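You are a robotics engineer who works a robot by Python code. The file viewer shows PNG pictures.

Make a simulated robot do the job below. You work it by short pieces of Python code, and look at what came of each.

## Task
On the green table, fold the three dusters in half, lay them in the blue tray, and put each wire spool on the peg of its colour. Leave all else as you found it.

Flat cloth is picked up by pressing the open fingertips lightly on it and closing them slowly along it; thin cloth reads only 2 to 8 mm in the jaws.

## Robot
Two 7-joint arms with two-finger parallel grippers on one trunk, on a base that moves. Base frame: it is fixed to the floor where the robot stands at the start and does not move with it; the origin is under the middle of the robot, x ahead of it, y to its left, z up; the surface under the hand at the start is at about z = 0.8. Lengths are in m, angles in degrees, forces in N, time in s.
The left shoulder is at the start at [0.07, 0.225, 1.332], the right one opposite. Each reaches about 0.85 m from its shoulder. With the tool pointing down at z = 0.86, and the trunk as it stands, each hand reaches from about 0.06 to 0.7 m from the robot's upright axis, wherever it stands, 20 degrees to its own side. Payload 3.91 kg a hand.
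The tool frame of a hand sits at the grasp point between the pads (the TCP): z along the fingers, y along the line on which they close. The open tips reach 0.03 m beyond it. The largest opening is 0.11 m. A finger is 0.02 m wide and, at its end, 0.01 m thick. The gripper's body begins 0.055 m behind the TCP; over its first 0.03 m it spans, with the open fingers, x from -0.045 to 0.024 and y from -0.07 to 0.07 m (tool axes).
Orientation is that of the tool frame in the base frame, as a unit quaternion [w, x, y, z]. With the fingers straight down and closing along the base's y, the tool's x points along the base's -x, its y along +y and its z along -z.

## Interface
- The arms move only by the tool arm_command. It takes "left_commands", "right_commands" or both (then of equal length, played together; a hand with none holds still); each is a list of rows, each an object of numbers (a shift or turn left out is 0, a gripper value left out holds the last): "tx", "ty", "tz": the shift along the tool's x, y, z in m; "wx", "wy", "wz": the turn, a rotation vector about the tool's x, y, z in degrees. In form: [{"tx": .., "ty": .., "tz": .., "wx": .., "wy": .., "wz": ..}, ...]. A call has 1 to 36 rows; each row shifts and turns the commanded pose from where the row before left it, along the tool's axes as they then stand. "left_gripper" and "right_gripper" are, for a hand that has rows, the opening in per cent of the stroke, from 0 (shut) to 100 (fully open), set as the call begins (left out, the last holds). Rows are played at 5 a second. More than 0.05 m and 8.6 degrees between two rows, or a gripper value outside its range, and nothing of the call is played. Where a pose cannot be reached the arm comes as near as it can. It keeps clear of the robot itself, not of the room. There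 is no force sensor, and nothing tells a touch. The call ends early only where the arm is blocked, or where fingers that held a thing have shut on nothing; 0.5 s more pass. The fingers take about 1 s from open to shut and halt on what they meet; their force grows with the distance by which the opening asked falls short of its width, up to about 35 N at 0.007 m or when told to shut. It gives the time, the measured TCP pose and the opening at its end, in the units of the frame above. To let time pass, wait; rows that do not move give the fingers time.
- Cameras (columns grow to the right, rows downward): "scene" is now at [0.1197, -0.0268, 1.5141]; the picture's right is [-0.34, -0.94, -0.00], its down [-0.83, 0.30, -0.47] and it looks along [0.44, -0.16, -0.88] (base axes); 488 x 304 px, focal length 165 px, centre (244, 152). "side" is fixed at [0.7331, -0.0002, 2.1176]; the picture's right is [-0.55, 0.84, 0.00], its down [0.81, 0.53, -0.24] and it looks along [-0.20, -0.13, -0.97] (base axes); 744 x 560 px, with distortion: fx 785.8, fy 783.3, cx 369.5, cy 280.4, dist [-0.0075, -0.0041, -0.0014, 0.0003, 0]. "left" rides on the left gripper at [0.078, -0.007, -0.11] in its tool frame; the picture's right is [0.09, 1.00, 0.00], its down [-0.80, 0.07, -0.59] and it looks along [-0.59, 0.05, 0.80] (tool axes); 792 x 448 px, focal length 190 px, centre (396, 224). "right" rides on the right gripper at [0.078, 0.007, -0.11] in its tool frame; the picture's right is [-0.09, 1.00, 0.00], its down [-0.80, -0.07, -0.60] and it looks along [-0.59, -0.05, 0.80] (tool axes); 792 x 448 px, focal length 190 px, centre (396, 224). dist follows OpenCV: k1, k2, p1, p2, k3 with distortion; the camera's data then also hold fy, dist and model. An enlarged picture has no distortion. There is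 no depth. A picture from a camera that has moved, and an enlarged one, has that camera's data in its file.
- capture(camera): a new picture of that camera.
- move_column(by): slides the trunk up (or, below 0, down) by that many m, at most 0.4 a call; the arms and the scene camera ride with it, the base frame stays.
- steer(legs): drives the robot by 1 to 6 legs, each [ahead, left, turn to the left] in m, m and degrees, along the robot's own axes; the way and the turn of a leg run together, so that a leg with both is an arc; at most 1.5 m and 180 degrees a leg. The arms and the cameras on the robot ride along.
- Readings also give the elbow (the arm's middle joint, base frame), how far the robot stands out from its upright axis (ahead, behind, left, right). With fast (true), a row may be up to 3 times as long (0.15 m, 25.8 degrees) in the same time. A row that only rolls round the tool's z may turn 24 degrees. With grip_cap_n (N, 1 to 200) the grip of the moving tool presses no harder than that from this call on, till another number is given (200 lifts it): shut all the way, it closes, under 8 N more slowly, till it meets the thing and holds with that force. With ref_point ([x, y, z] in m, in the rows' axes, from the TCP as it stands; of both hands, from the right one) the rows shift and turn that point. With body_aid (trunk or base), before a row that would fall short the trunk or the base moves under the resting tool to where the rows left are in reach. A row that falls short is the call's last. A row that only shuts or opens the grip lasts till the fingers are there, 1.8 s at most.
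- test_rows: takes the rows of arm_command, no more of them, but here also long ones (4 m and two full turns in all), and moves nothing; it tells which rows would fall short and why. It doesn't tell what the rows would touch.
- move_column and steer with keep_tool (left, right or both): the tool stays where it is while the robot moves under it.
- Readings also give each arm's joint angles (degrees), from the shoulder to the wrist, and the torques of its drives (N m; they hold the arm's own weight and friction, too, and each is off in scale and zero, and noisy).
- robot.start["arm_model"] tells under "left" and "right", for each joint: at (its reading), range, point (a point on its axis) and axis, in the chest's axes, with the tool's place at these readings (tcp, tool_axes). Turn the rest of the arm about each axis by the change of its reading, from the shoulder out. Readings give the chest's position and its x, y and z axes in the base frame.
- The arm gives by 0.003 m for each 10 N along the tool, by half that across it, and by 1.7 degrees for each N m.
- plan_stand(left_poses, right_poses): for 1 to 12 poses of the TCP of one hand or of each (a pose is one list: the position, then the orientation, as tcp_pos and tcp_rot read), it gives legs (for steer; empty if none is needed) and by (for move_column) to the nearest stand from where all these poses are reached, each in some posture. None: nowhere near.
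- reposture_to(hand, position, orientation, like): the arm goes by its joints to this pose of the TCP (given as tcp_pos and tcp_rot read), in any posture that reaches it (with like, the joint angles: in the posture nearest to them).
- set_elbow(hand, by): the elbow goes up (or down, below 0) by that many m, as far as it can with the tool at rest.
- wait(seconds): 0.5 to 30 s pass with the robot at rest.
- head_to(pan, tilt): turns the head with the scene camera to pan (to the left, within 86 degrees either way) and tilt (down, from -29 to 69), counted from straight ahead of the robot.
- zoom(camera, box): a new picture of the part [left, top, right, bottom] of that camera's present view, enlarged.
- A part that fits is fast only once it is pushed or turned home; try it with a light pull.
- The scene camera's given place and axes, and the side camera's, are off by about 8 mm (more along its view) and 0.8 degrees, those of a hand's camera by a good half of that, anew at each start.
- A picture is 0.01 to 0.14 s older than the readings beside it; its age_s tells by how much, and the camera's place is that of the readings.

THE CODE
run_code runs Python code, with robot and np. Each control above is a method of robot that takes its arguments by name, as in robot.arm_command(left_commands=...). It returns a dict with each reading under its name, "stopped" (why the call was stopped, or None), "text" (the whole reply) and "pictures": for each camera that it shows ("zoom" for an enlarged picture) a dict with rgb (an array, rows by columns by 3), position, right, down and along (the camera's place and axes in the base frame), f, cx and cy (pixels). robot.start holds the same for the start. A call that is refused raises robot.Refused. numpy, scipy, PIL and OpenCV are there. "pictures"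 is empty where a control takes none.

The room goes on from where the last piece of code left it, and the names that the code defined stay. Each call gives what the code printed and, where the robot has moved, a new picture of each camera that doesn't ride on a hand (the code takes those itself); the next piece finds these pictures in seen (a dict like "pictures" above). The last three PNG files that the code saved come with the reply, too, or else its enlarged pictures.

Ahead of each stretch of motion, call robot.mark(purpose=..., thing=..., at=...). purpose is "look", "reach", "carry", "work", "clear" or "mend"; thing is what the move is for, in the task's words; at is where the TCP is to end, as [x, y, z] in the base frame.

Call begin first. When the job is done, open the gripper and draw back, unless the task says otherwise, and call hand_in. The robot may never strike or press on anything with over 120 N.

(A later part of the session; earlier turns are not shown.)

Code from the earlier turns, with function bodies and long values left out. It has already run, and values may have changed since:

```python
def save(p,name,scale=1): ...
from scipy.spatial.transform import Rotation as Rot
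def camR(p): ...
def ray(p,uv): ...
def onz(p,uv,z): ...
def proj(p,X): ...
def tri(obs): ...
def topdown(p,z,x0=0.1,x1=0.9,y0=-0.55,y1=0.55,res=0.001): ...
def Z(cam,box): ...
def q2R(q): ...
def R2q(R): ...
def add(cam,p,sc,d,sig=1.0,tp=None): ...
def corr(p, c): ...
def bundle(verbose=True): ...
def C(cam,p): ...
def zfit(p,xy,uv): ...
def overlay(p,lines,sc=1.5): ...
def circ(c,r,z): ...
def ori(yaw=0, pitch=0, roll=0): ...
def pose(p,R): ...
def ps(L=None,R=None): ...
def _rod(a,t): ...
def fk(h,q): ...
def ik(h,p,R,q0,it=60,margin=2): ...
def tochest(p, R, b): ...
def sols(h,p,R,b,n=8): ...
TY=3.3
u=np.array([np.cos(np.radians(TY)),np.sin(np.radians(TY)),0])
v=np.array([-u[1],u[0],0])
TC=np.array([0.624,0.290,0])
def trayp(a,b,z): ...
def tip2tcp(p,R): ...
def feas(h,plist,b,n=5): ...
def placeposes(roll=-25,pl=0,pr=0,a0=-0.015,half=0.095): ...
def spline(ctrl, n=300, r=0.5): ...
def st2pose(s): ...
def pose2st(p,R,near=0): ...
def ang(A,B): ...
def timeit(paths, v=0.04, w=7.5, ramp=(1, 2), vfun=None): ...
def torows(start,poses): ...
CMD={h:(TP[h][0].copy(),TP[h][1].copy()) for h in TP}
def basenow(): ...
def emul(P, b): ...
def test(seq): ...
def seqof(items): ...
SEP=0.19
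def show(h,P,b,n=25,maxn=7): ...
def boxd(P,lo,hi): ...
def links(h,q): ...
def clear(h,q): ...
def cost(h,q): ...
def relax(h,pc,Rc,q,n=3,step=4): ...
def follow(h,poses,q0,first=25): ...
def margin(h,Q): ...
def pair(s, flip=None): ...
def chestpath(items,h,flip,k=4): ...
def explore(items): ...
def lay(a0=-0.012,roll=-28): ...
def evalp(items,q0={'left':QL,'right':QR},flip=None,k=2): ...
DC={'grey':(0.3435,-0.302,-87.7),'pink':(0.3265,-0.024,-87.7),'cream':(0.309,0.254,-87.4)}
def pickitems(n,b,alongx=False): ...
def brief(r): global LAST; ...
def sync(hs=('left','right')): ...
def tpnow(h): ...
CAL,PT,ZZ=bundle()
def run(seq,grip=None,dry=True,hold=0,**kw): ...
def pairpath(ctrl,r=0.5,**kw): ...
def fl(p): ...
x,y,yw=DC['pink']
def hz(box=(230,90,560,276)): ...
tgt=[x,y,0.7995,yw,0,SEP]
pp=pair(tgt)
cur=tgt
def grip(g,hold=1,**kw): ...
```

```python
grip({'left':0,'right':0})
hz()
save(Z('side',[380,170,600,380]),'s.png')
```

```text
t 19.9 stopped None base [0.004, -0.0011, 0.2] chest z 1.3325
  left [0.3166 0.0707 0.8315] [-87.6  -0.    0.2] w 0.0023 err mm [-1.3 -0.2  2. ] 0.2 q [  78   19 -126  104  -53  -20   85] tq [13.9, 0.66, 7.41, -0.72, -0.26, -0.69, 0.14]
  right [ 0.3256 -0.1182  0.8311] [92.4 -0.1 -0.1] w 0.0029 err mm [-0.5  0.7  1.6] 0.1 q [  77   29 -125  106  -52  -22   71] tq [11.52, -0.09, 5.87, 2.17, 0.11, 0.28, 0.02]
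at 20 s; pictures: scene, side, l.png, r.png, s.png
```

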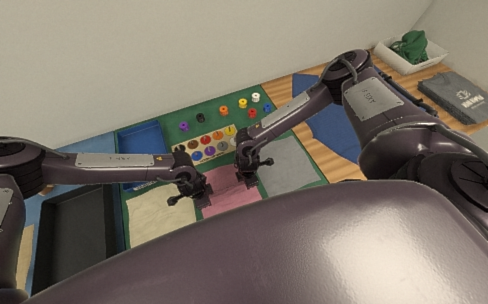

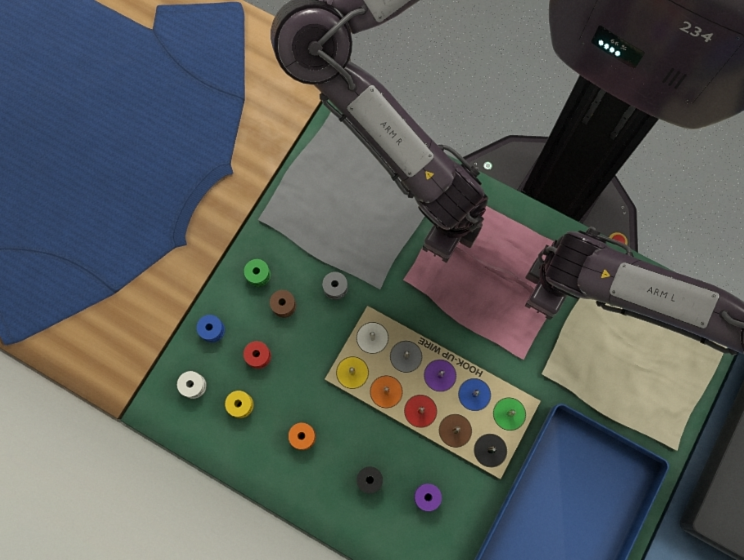

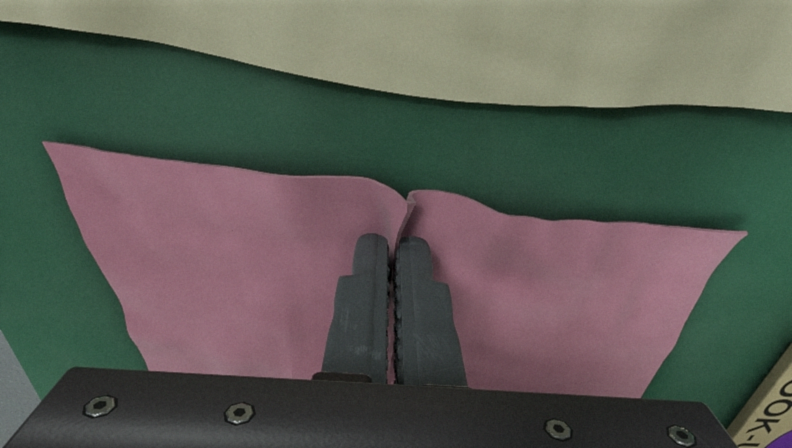

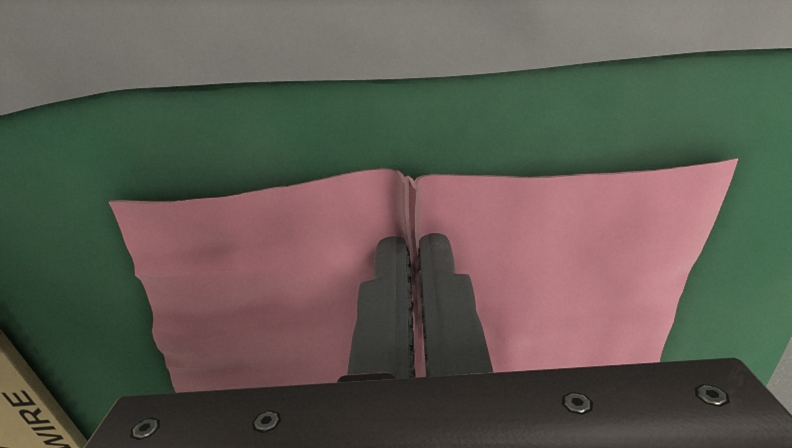

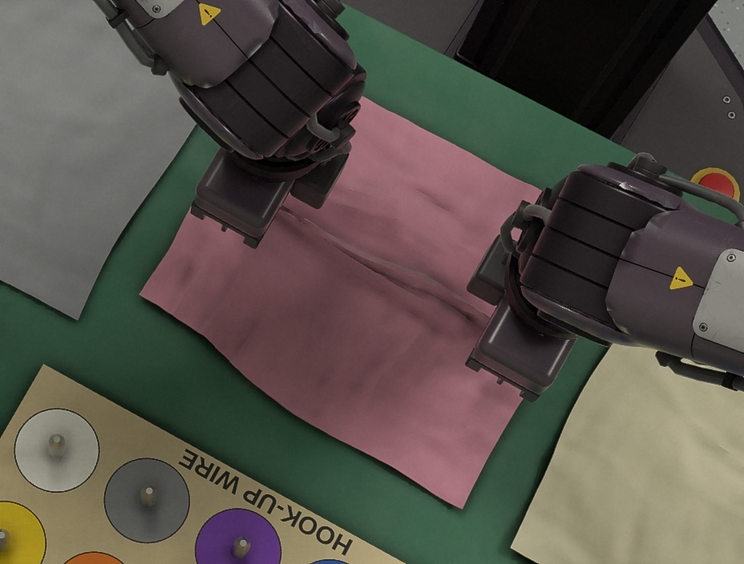

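```python
tgt=[x+0.04,y+0.005,0.965,yw+5,0,SEP]
robot.mark(purpose='work',thing='pink duster',at=fl(pair(tgt)['right'][0]))
r=run(pairpath([cur,[x,y,0.92,yw,0,SEP],tgt],v=0.022,ramp=(3,2))); cur=tgt
hz((200,60,590,280))
save(Z('side',[380,170,600,380]),'s.png')
```

```text
rows 11
t 22.5 stopped None base [0.004, -0.0011, 0.2] chest z 1.3319
  left [0.3499 0.0754 0.9955] [-82.7   0.2   0.1] w 0.0023 err mm [0.3 0.2 0.5] 0.3 q [  97   27 -112  120  -70   -4   99] tq [13.32, 0.15, 9.44, -0.79, -0.2, 0.0, 0.12]
  right [ 0.3746 -0.1133  0.9958] [97.4  0.1 -0.1] w 0.0029 err mm [ 0.2 -0.1  0.8] 0.2 q [  97   34 -113  119  -71   -4   75] tq [13.62, -0.71, 8.22, 0.8, -0.12, 0.16, 0.06]
at 23 s; pictures: scene, side, l.png, r.png, s.png
```

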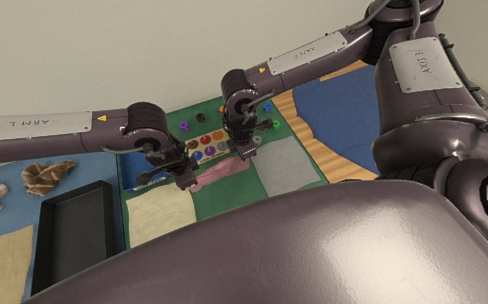

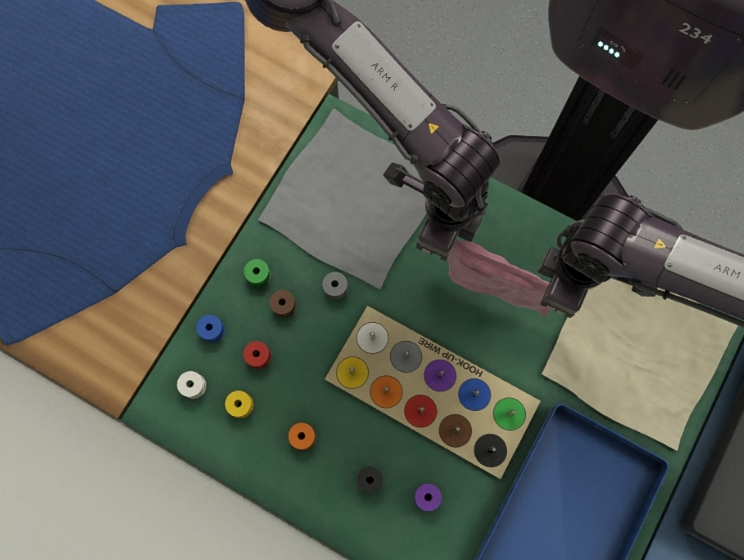

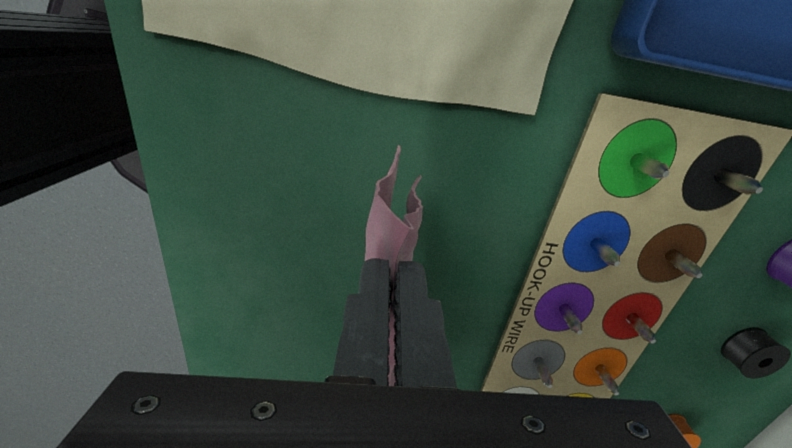

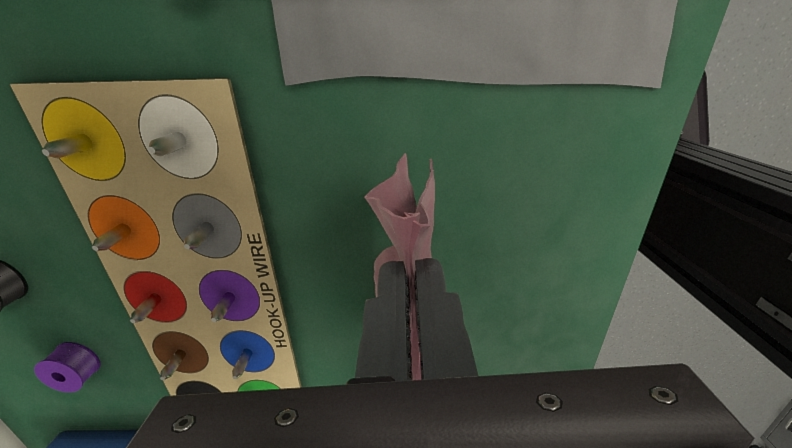

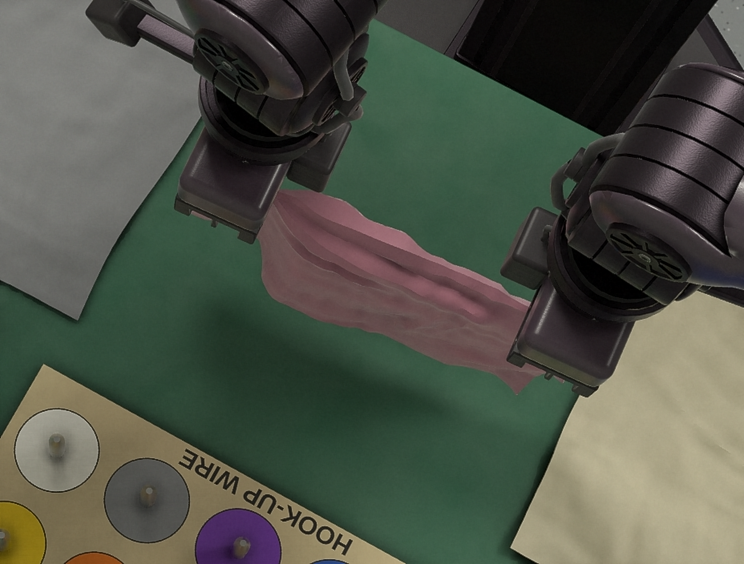

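```python
a,b=Z('left',(200,60,590,280)),Z('right',(200,60,590,280))
def intool(h,p,uv,xt=0.03):
    pc=C(h,p); tp=tpnow(h); o=tp[1].T@(pc['position']-tp[0]); d=tp[1].T@ray(pc,uv)[0]; return o+d*(xt-o[0])/d[0]
for h,p,uvs in(('left',a,[(399,146),(420,177),(412,228)]),('right',b,[(405,154),(431,159),(412,212)])):
    print(h,[intool(h,p,uv) for uv in uvs])
save(Z('scene',[165,130,275,205]),'a.png',2)
save(Z('left',(345,115,445,205)),'l.png'); save(Z('right',(345,115,445,205)),'r.png')
```

```text
left [array([0.03  , 0.0019, 0.15  ]), array([0.03  , 0.011 , 0.0808]), array([0.03  , 0.0044, 0.0141])]
right [array([0.03  , 0.0012, 0.1292]), array([0.03  , 0.0151, 0.1104]), array([0.03  , 0.0027, 0.028 ])]
at 24 s; pictures: a.png, l.png, r.png
```

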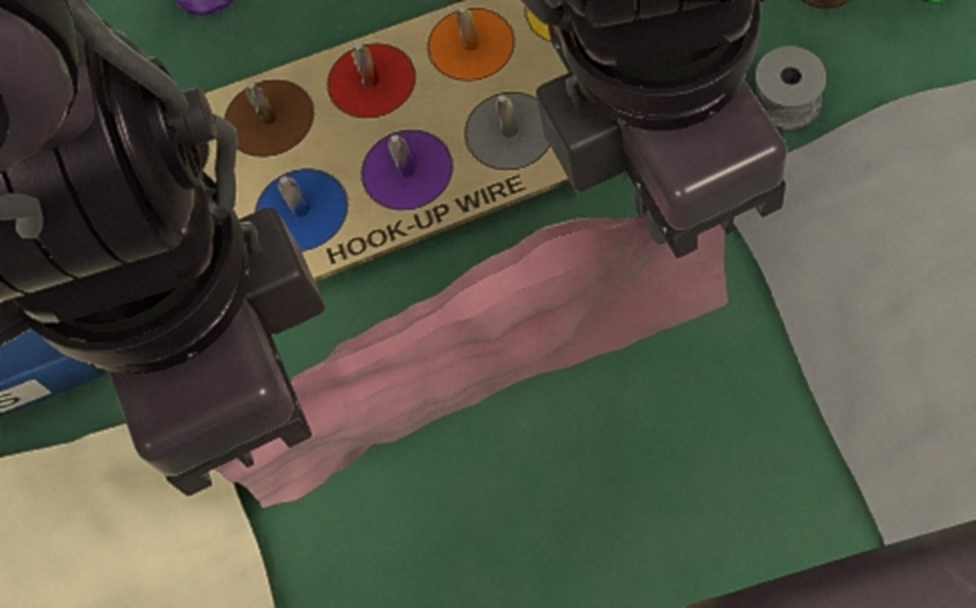

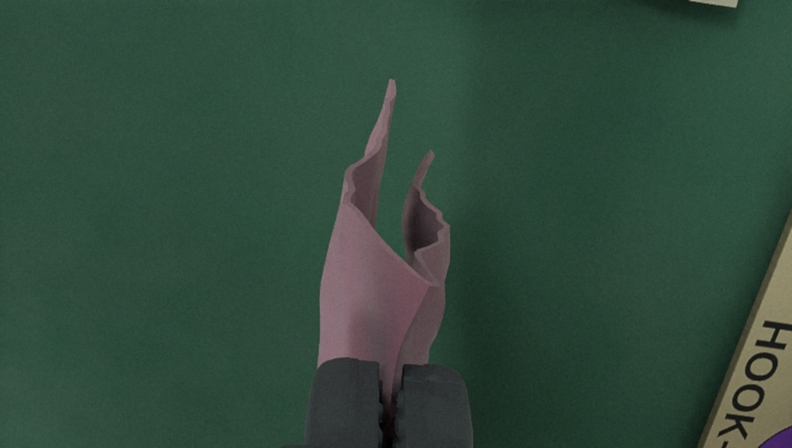

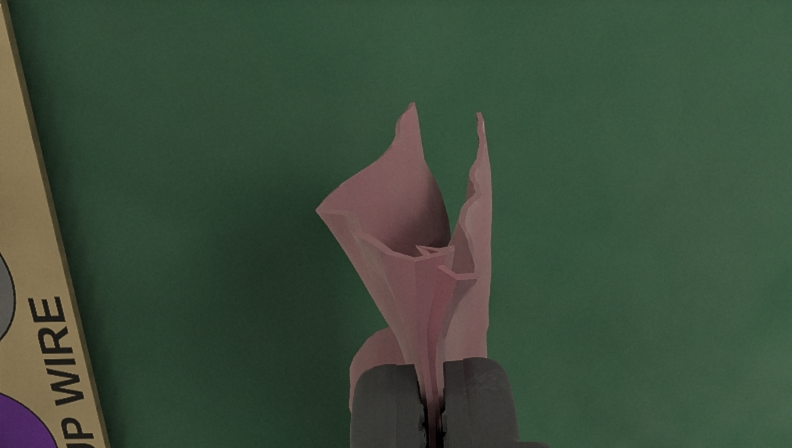

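```python
sc=C('scene',Z('scene',[165,130,275,205])); a,b=C('left',Z('left',(200,60,590,280))),C('right',Z('right',(200,60,590,280)))
print(tri([(sc,np.array([727,302])/2),(b,(431,159))]),tri([(sc,np.array([263,505])/2),(a,(399,146))]))
def restand(s,bfrom,bto):
    # pair state s as reached at stand bfrom -> the same arm pose at stand bto
    pc,_=tochest(s[:3],np.eye(3),bfrom); Rz=Rot.from_euler('z',bto[2],degrees=True).as_matrix()
    return list(Rz@pc+[bto[0],bto[1],bto[3]])+[s[3]-bfrom[2]+bto[2],s[4],s[5]]
def leg(b):
    n=basenow(); th=np.radians(b[2]-n[2]); d=Rot.from_euler('z',-(np.radians(n[2])+th/2)).as_matrix()@np.array([b[0]-n[0],b[1]-n[1],0])
    k=1 if abs(th)<1e-6 else (th/2)/np.sin(th/2); return [round(float(d[0]*k),4),round(float(d[1]*k),4),round(float(np.degrees(th)),2)]
def drive(b):
    global cur
    n=basenow(); lg=leg(b); print('leg',lg); r=robot.steer(legs=[lg]); brief(r)
    m=basenow(); Rz=Rot.from_euler('z',m[2]-n[2],degrees=True).as_matrix()
    for h in CMD: CMD[h]=(Rz@(CMD[h][0]-[n[0],n[1],0])+[m[0],m[1],0],Rz@CMD[h][1])
    if cur is not None: cur=restand(cur,n[:3]+(0,),m[:3]+(0,))
    for h in CMD: print('  after drive err',h,((np.array(r[h+'_tcp_pos'])-CMD[h][0])*1000).round(1))
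    return r
B0=basenow(); P=(0.17,0.0,25,B0[3])
over=list(trayp(-0.012,0.03,0.98))+[TY,-10,SEP]
print(test(seqof([(over,P)]+[(s,P) for s in lay()[1:]])), leg(P))
tgt=restand(over,P,B0); print(tgt)
```

```text
(array([ 0.3618, -0.1406,  0.8657]), [array([0.2, 0.1]), array([-0.3,  0.3])]) (array([0.3462, 0.1078, 0.8586]), [array([ 0.4, -1.1]), array([-1.2, -1.6])])
every row is in reach [0.1635, -0.0354, 24.8]
[np.float64(0.5376021051492765), np.float64(0.10403476510413141), np.float64(0.98), -21.5, -10, 0.19]
at 24 s; pictures: scene, side, 074_zoom.png, 075_zoom.png, 076_zoom.png
```

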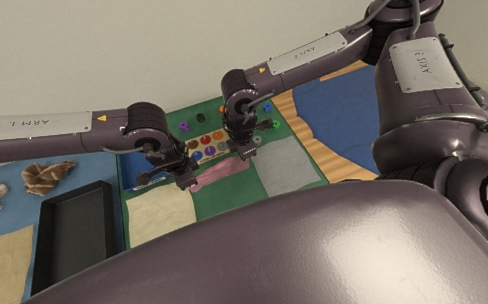

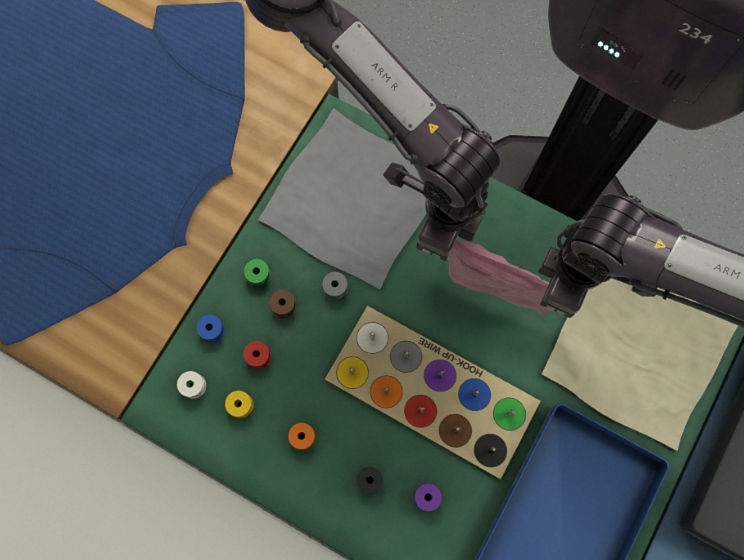

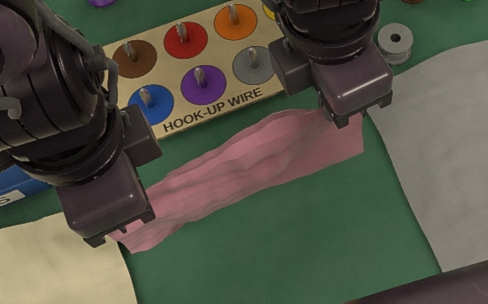

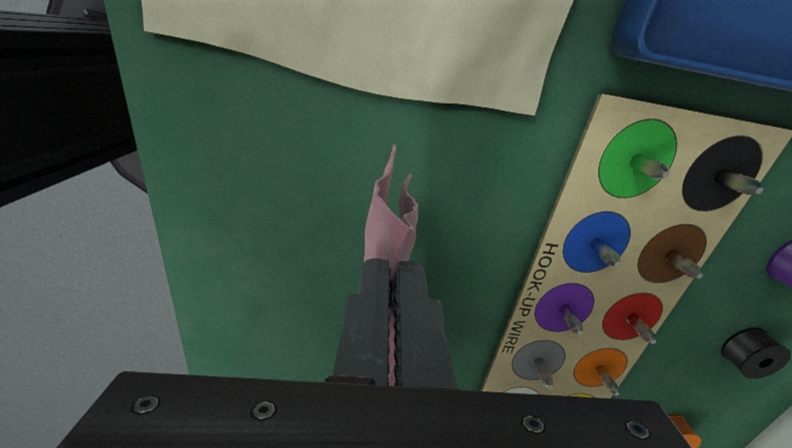

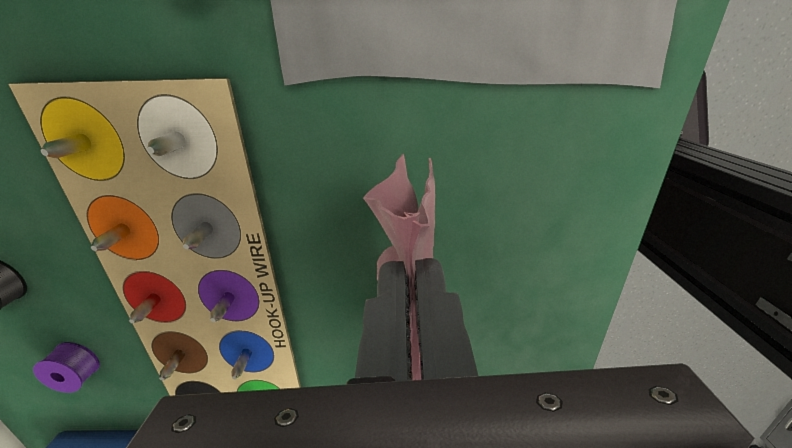

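```python
robot.mark(purpose='carry',thing='pink duster',at=fl(pair(over)['right'][0]))
mid=list(np.array(cur)*0.6+np.array(tgt)*0.4); mid[2]=0.98
r=run(pairpath([cur,mid,tgt],v=0.035,w=7,ramp=(2,2))); cur=tgt
r=drive(P); print(r['text'][:200]); print(cur)
hz((200,60,590,280))
save(Z('side',[430,330,744,560]),'s.png')
```

```text
rows 11
t 27.3 stopped None base [0.004, -0.0011, 0.2] chest z 1.3311
  left [0.4469 0.1336 1.0097] [-21.5  -0.   -9.9] w 0.0023 err mm [-0.4 -0.4  0.2] 0.1 q [ 105   25 -119  107  -73    1  147] tq [15.89, 0.55, 9.86, -1.63, -0.37, 0.02, 0.12]
  right [0.6238 0.0646 1.0095] [158.5   0.   10. ] w 0.0027 err mm [-0.3  0.2 -0. ] 0.1 q [  95  -14 -128   39  -55   34   -4] tq [19.66, 0.3, 4.46, -4.32, 0.34, 0.29, 0.01]
leg [0.1635, -0.0354, 24.8]
t 29.7 stopped None base [0.1656, 0.0009, 25.2] chest z 1.331
  left [0.5118 0.3111 1.0093] [ 3.6 -0.  -9.9] w 0.0023 err mm [ 64.5 177.1  -0.2] 25.1 q [ 105   25 -119  107  -73    1  147] tq [16.38, 1.19, 10.26, -1.85, -0.45, -0.08, 0.15]
  right [0.7018 0.3231 1.0096] [-176.4    0.    10. ] w 0.0027 err mm [ 77.7 258.7   0.1] 25.1 q [  95  -13 -128   39  -55   34   -4] tq [20.59, 1.03, 5.08, -4.09, 0.31, 0.06, 0.04]
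  after drive err left [ 1.5  0.4 -0.2]
  after drive err right [1.9 0.8 0.1]
t: 29.7
left_tcp_pos: [0.5118, 0.3111, 1.0093]
left_tcp_rot: [-0.003, -0.031, 0.996, 0.086]
left_gripper_width: 0.0023
left_joint angles: [104.7, 25.2, -119.2, 106.6, -72.9, 0.8, 147.4]
left_joint tor
[np.float64(0.6047758713991138), np.float64(0.3216944504415085), np.float64(0.98), 3.5, -10, 0.19]
at 30 s; pictures: scene, side, l.png, r.png, s.png
```

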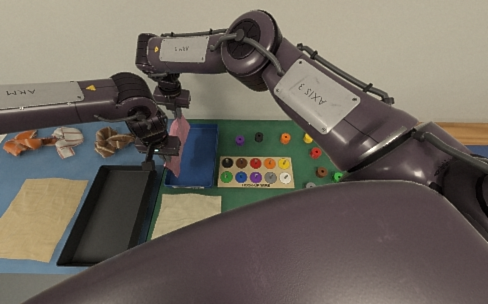

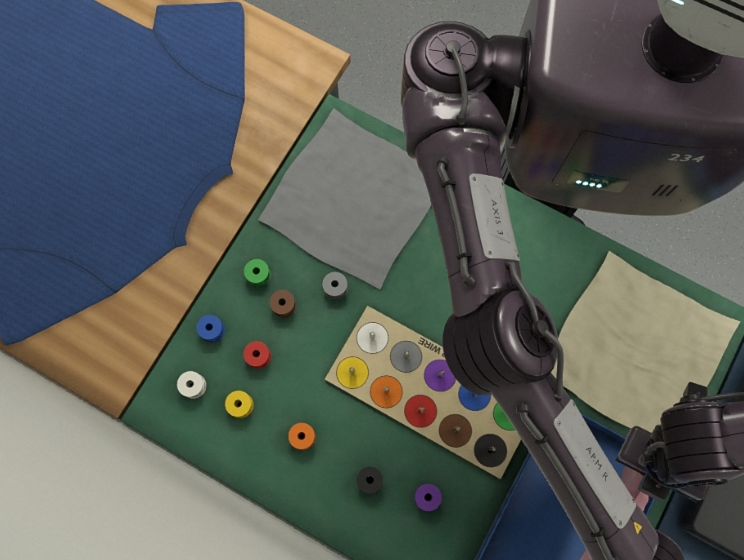

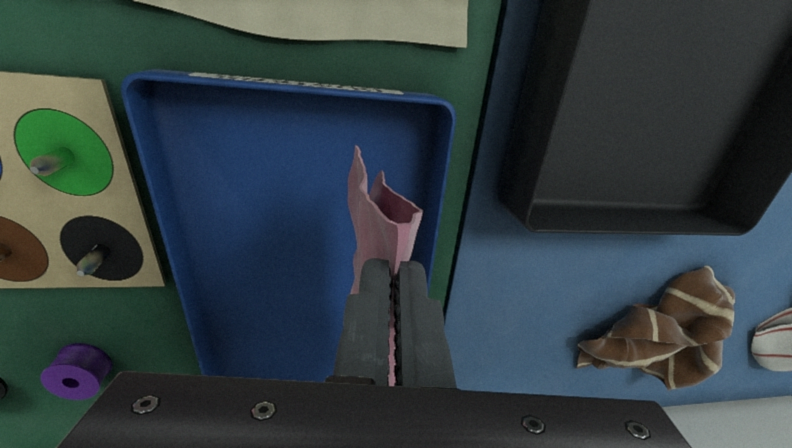

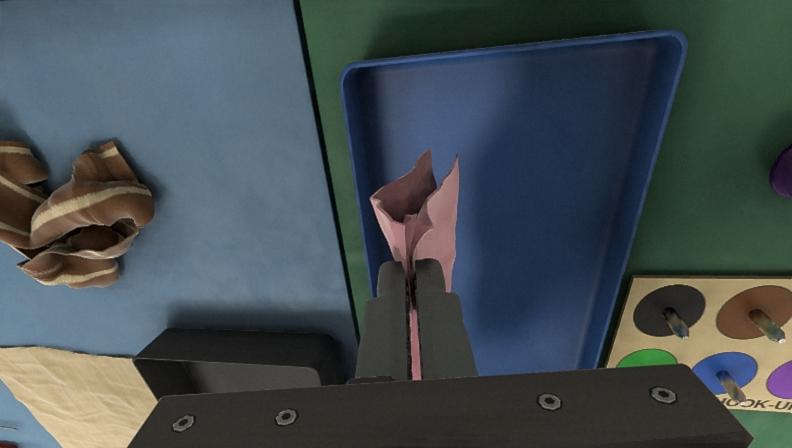

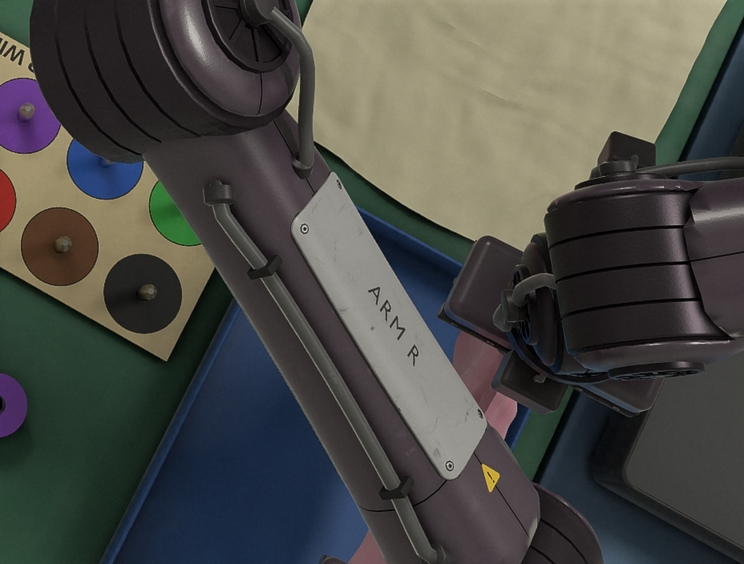

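```python
a,b=C('left',Z('left',(200,60,590,280))),C('right',Z('right',(200,60,590,280)))
def rimpts(p,uvs,z=0.833):
    X=onz(p,np.array(uvs,float),z); return np.c_[(X-TC)@u,(X-TC)@v].round(4)
print('left: right side',rimpts(a,[(123,95),(160,240),(195,370)]).tolist(),'near',rimpts(a,[(150,72),(430,96)]).tolist(),'left side',rimpts(a,[(455,120),(440,250)]).tolist())
print('right: left side',rimpts(b,[(341,85),(366,280)]).tolist(),'far',rimpts(b,[(360,62),(665,30)]).tolist(),'right side',rimpts(b,[(686,55),(600,360)]).tolist())
print('pegs',onz(a,(37,167),ZZ['p'])-PT['p_green'],onz(a,(82,272),ZZ['p'])-PT['p_black'],onz(b,(686,337),ZZ['p'])-PT['p_black'],onz(b,(782,339),ZZ['p'])-PT['p_brown'])
def laypath(cur,zf,a0=-0.006,bend=-0.042):
    return [cur,list(trayp(a0,0.068,zf+0.13))+[TY,-16,SEP],list(trayp(a0,0.045,zf+0.09))+[TY,-20,SEP],list(trayp(a0,0.0,zf+0.05))+[TY,-25,SEP],list(trayp(a0,bend,zf+0.014))+[TY,-28,SEP]]
sync()
ctrl=laypath(cur,0.803); seq=pairpath(ctrl,v=0.016,ramp=(1,2)); print(len(seq['left']),test(seq))
```

```text
left: right side [[-0.1527, -0.1036], [-0.0641, -0.106], [0.0599, -0.1078]] near [[-0.1652, -0.0863], [-0.1664, 0.0786]] left side [[-0.1539, 0.0982], [-0.0587, 0.1033]]
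right: left side [[0.1433, 0.0989], [-0.0011, 0.1016]] far [[0.1545, 0.0842], [0.1551, -0.0886]] right side [[0.1429, -0.1026], [-0.0787, -0.1045]]
pegs [-0.0019  0.002  -0.0001] [-0.0014  0.0016 -0.    ] [ 0.0008  0.0013 -0.    ] [ 0.0023  0.0023 -0.    ]
16 every row is in reach
at 31 s; pictures: scene, side, 086_zoom.png, 087_zoom.png
```

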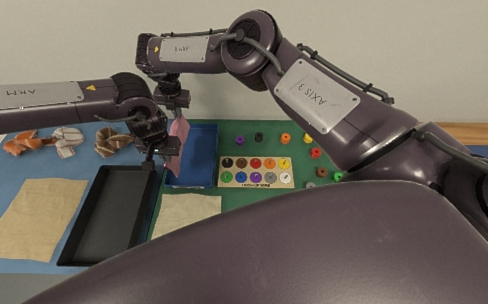

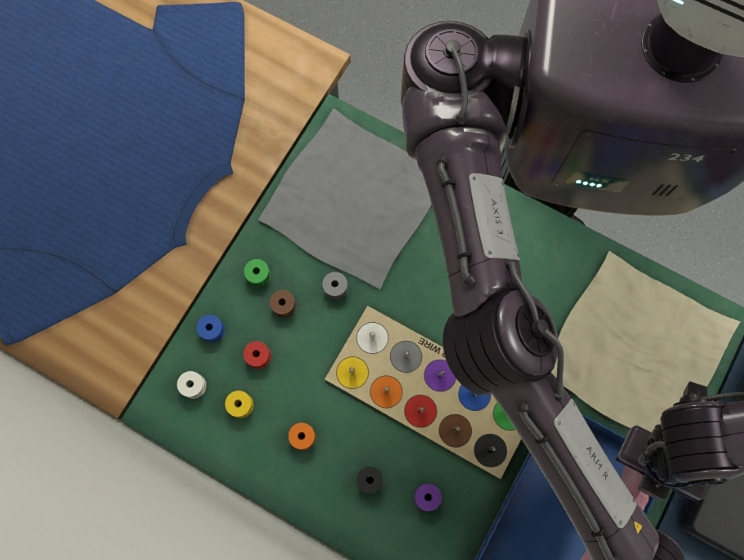

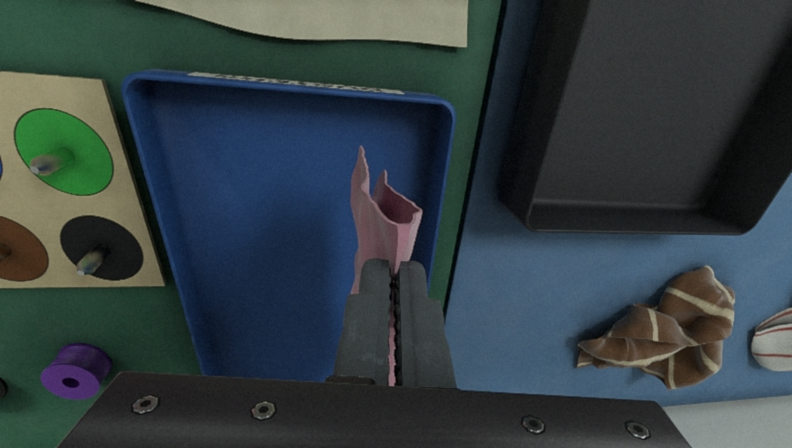

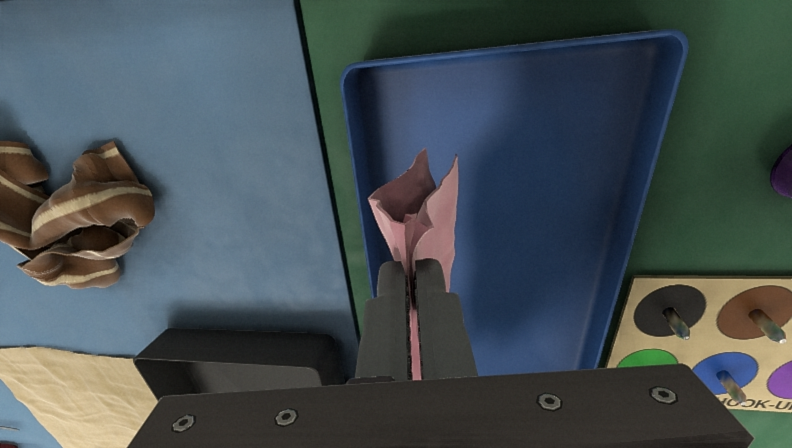

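```python
robot.mark(purpose='carry',thing='pink duster',at=fl(pair(ctrl[-1])['right'][0]))
r=run(seq); cur=ctrl[-1]
def hp():
    a=robot.capture(camera='left')['pictures']['left']; b=robot.capture(camera='right')['pictures']['right']; save(a,'l.png',1.3); save(b,'r.png',1.3); return a,b
hp(); save(Z('scene',[140,105,260,200]),'s.png',2)
```

```text
rows 16
t 35.0 stopped None base [0.1656, 0.0008, 25.2] chest z 1.3314
  left [0.5265 0.2285 0.8438] [  3.4   0.  -27.8] w 0.0023 err mm [0.1 0.3 0.3] 0.2 q [  79  -10 -130   72  -76  -12  157] tq [15.94, -1.07, 7.38, -1.22, -0.77, -0.13, 0.16]
  right [0.7165 0.24   0.8439] [-176.7    0.1   28. ] w 0.0027 err mm [0.4 0.9 0.4] 0.1 q [  75   11 -122   54  -26   15  -14] tq [19.0, -0.28, 7.28, -1.08, 1.07, 0.15, 0.02]
at 35 s; pictures: scene, side, l.png, r.png, s.png
```

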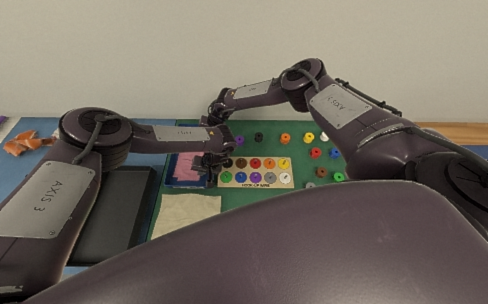

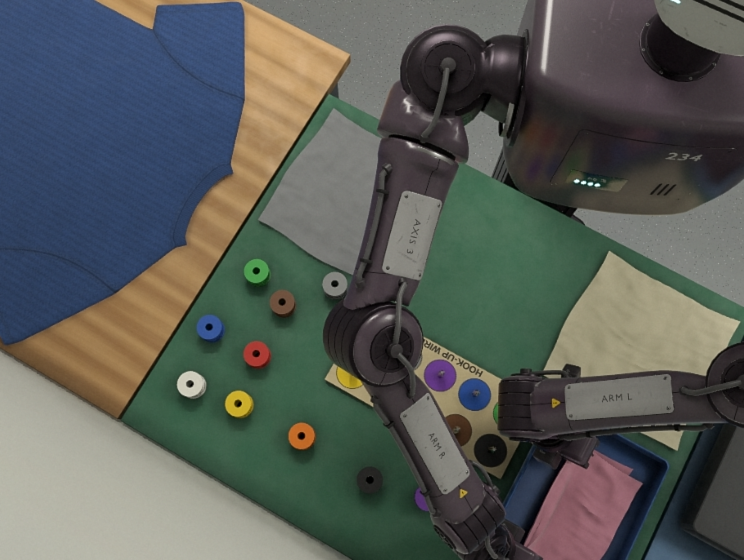

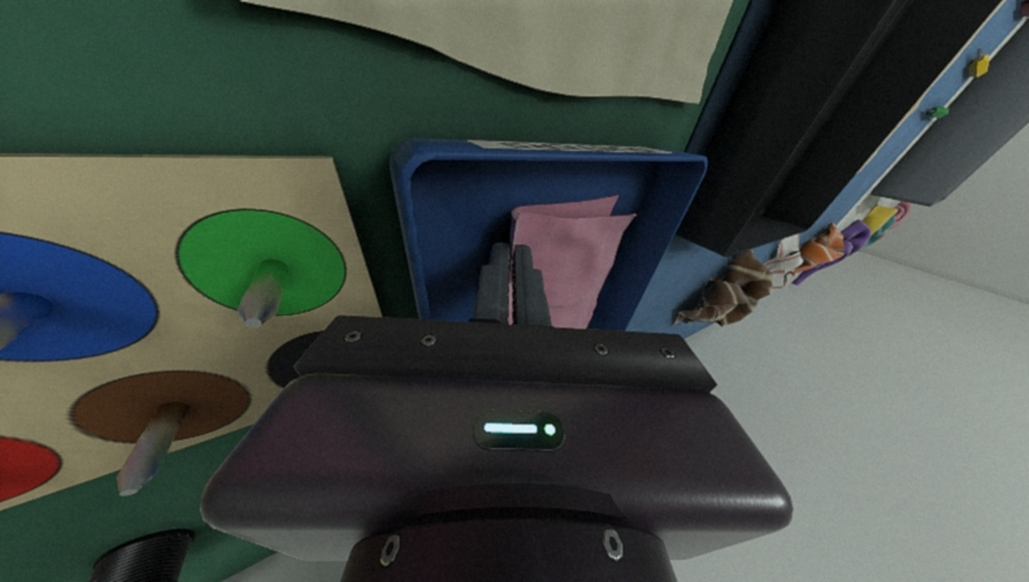

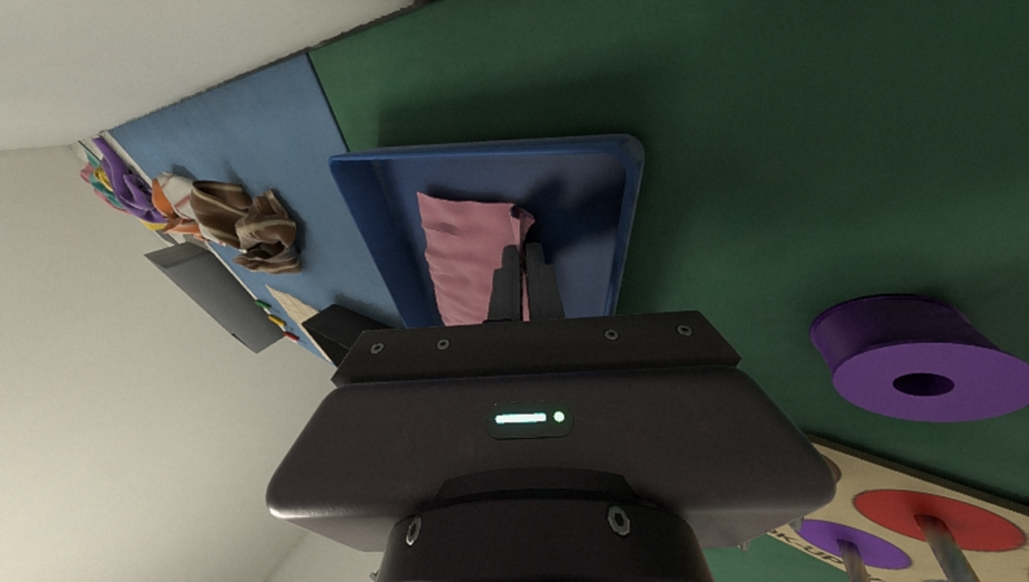

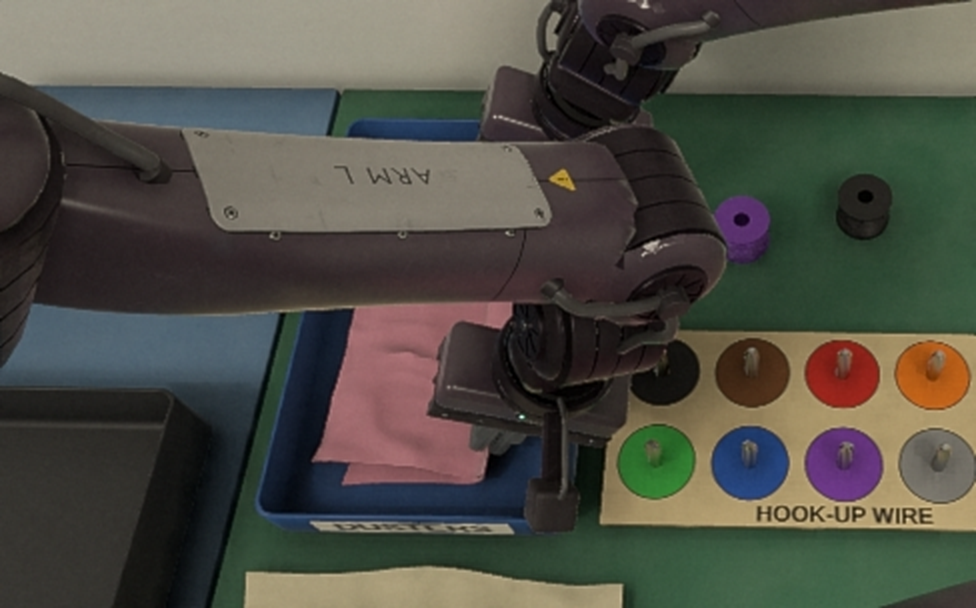

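```python
a=Z('left',(340,120,520,250)); b=Z('right',(290,120,470,250)); save(a,'l.png',1.3); save(b,'r.png',1.3); s=Z('side',[500,430,680,560]); save(s,'s.png')
```

```text
at 35 s; pictures: l.png, r.png, s.png
```

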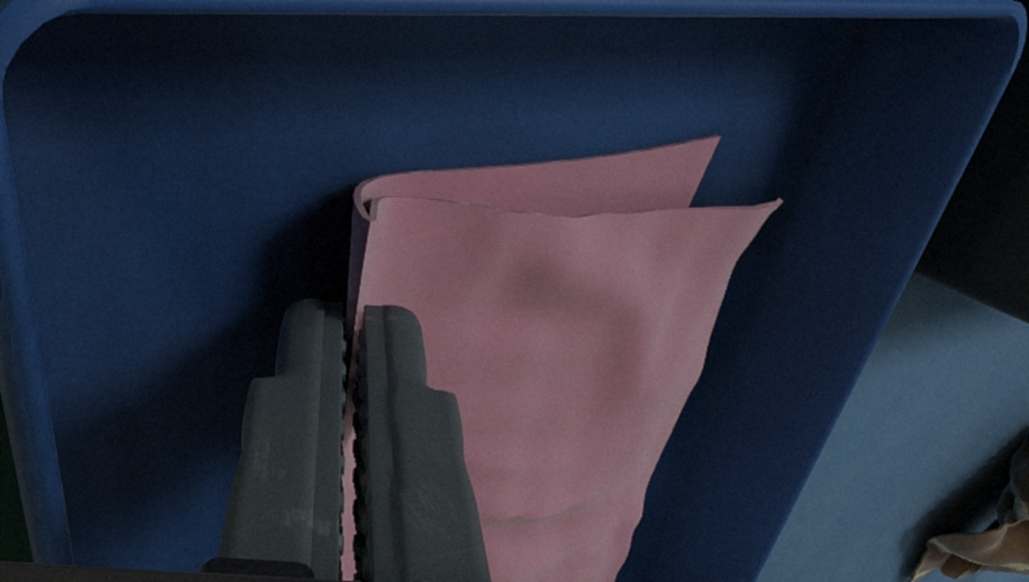

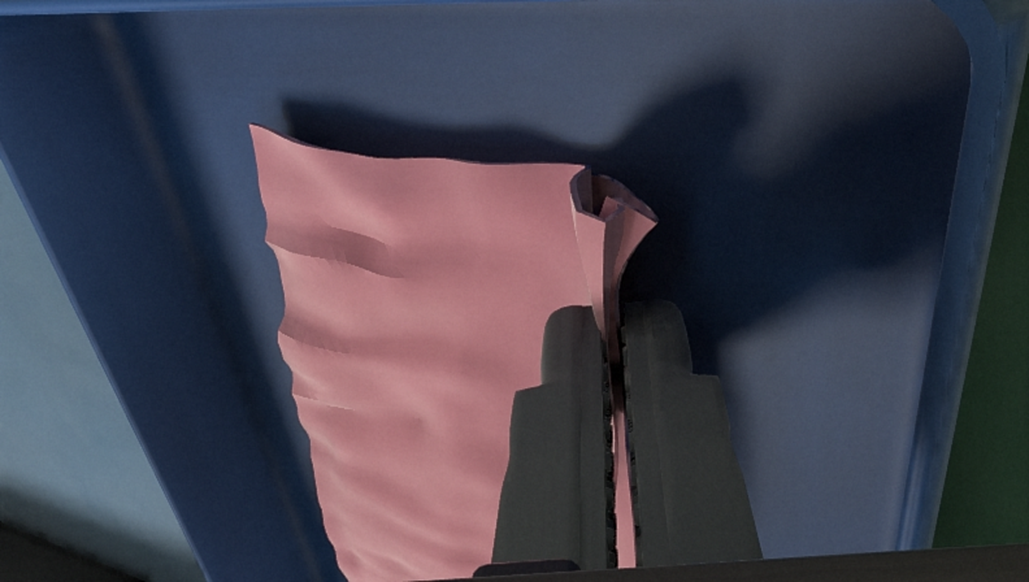

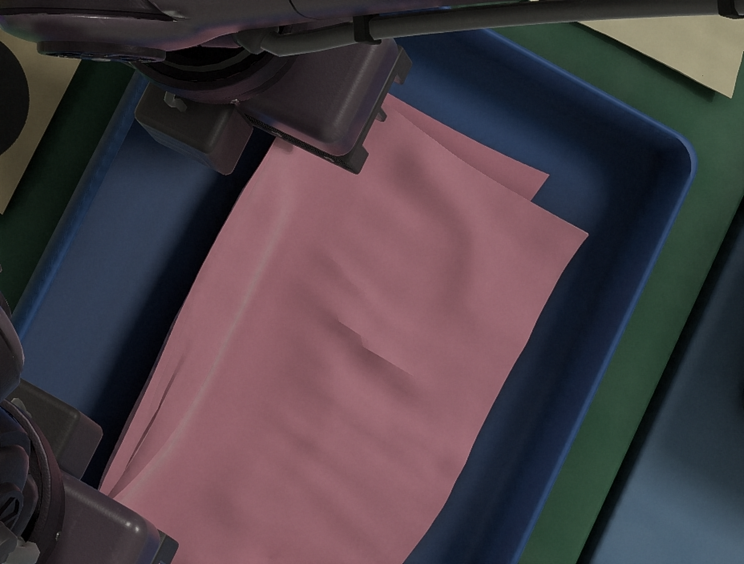

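```python
def ab(X): X=np.atleast_2d(X); return np.c_[(X-TC)@u,(X-TC)@v,X[:,2]].round(4).tolist()
ac,bc,scs=C('left',a),C('right',b),C('side',s)
for nm,l_,s_ in(('bottom',(720,136),(549,175)),('top',(782,201),(588,234))):
    X,e=tri([(ac,np.array(l_)/1.3),(scs,s_)]); print(nm,ab(X),e)
print('far top',ab(onz(bc,np.array([250,124])/1.3,0.81)),ab(onz(bc,np.array([250,124])/1.3,0.815)))
print('top edge',ab(onz(scs,np.array([(530,335),(470,455),(405,562)]),0.81)))
print('crease',ab(onz(scs,np.array([(240,190),(180,310),(105,490)]),0.82)))
print(ab(np.array(cur[:3])))
```

```text
bottom [[-0.1319, 0.0569, 0.805]] [array([-1.4,  1.4]), array([ 1.1, -0.7])]
top [[-0.1178, 0.0776, 0.8121]] [array([-1.1,  1. ]), array([ 0.9, -0.5])]
far top [[0.1252, 0.0488, 0.81]] [[0.1267, 0.0428, 0.815]]
top edge [[-0.0721, 0.0745, 0.81], [-0.0204, 0.0735, 0.81], [0.0271, 0.0687, 0.81]]
crease [[-0.0641, -0.0491, 0.82], [-0.0123, -0.0491, 0.82], [0.0609, -0.0442, 0.82]]
[[-0.006, -0.042, 0.817]]
at 35 s; pictures: none, as the robot has not moved
```

```python
def release(cur,zf,a0=-0.006,bend=-0.042,g=25):
    s1=list(trayp(a0,bend-0.002,zf+0.016))+[TY,-28,SEP]
    ctrl=[s1,list(trayp(a0,bend-0.022,zf+0.034))+[TY,-26,SEP],list(trayp(a0,bend-0.022,0.90))+[TY,-10,SEP]]
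    seq=pairpath(ctrl,v=0.02,ramp=(2,1),vfun=lambda h,p,s:0.009 if s<0.45 else 0.025); p1=pair(s1)
    for h in seq: seq[h]=[p1[h]]*3+seq[h]
    return seq,ctrl[-1]
seq,tgt=release(cur,0.803)
robot.mark(purpose='clear',thing='pink duster',at=fl(pair(tgt)['right'][0]))
r=run(seq,grip=25); cur=tgt
a=Z('left',(300,60,640,270)); b=Z('right',(170,60,510,270)); save(a,'l.png',1.3); save(b,'r.png',1.3); s=Z('side',[500,430,680,560]); save(s,'s.png')
```

```text
rows 10
t 37.6 stopped None base [0.1656, 0.0008, 25.2] chest z 1.3311
  left [0.5276 0.215  0.9298] [  3.2   0.1 -10.1] w 0.0273 err mm [ 0.4 -0.1  0.3] 0.1 q [  90    8 -118   94  -72   -6  154] tq [15.83, 0.08, 9.56, -1.4, -0.47, 0.02, 0.15]
  right [0.717  0.2261 0.9302] [-176.8    0.1   10.3] w 0.0277 err mm [0.2 0.1 0.7] 0.3 q [  91    5 -125   59  -48   19   -6] tq [18.81, -0.25, 6.98, -2.5, 0.51, 0.15, 0.03]
at 38 s; pictures: scene, side, l.png, r.png, s.png
```

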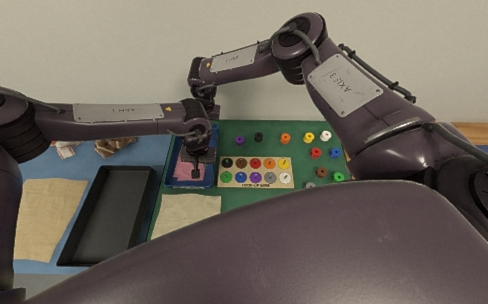

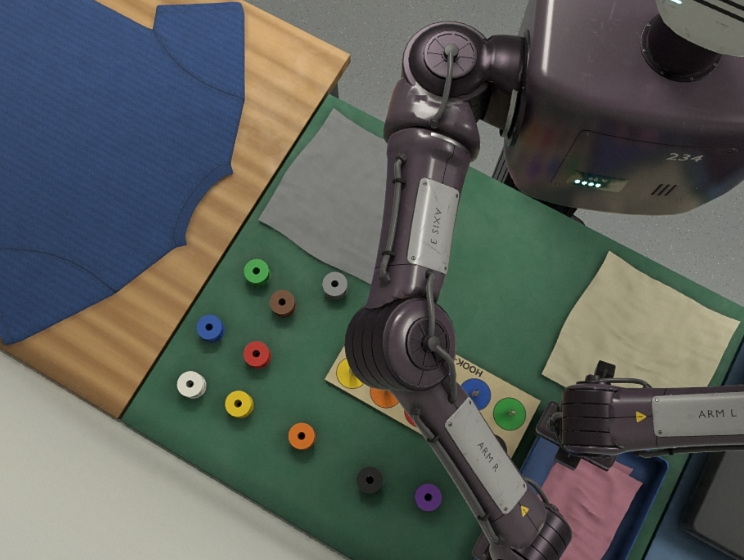

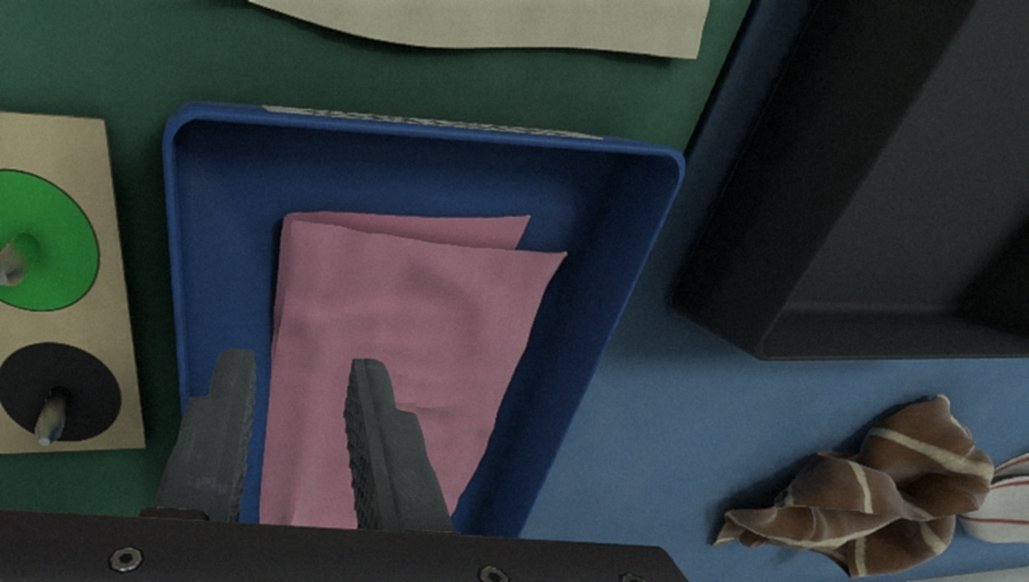

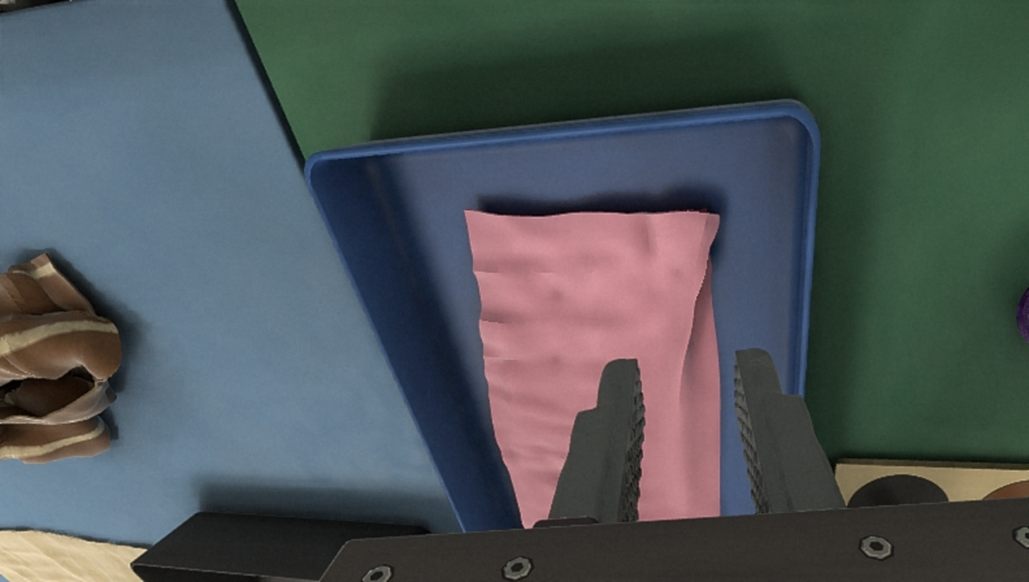

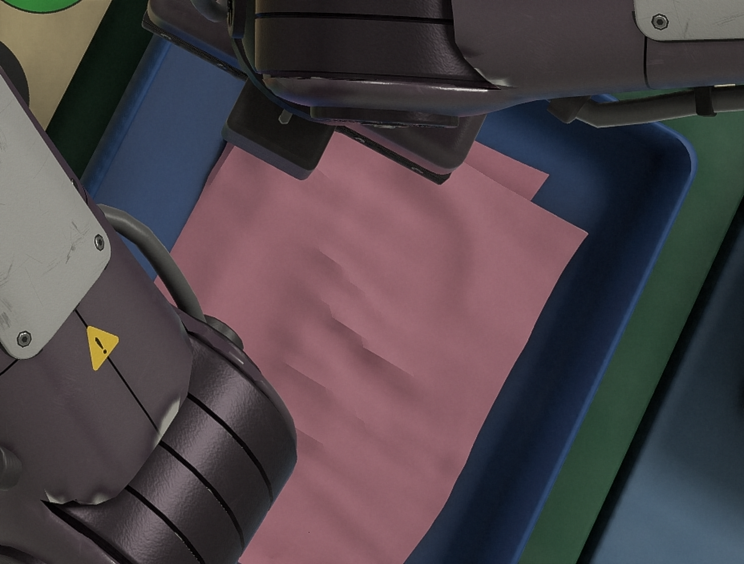

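```python
ac,bc=C('left',a),C('right',b)
print('near',ab(onz(ac,np.array([(284,216),(530,215),(567,252),(272,350),(260,520),(510,385)])/1.3,0.809)))
print('far',ab(onz(bc,np.array([(465,210),(719,214),(711,265),(719,400),(686,370),(481,330),(520,520)])/1.3,0.811)))
save(Z('right',(310,115,420,195)),'r.png',1.4); save(Z('left',(380,115,500,195)),'l.png',1.4); save(Z('scene',[155,115,235,195]),'s.png',2)
```

```text
near [[-0.128, -0.0572, 0.809], [-0.1336, 0.0537, 0.809], [-0.1184, 0.0791, 0.809], [-0.0681, -0.0594, 0.809], [0.0434, -0.0615, 0.809], [-0.0468, 0.0741, 0.809]]
far [[0.126, 0.0479, 0.811], [0.1185, -0.0647, 0.811], [0.0982, -0.0605, 0.811], [0.0307, -0.0616, 0.811], [0.0476, -0.0458, 0.811], [0.0698, 0.0587, 0.811], [-0.0637, 0.0743, 0.811]]
at 38 s; pictures: r.png, l.png, s.png
```

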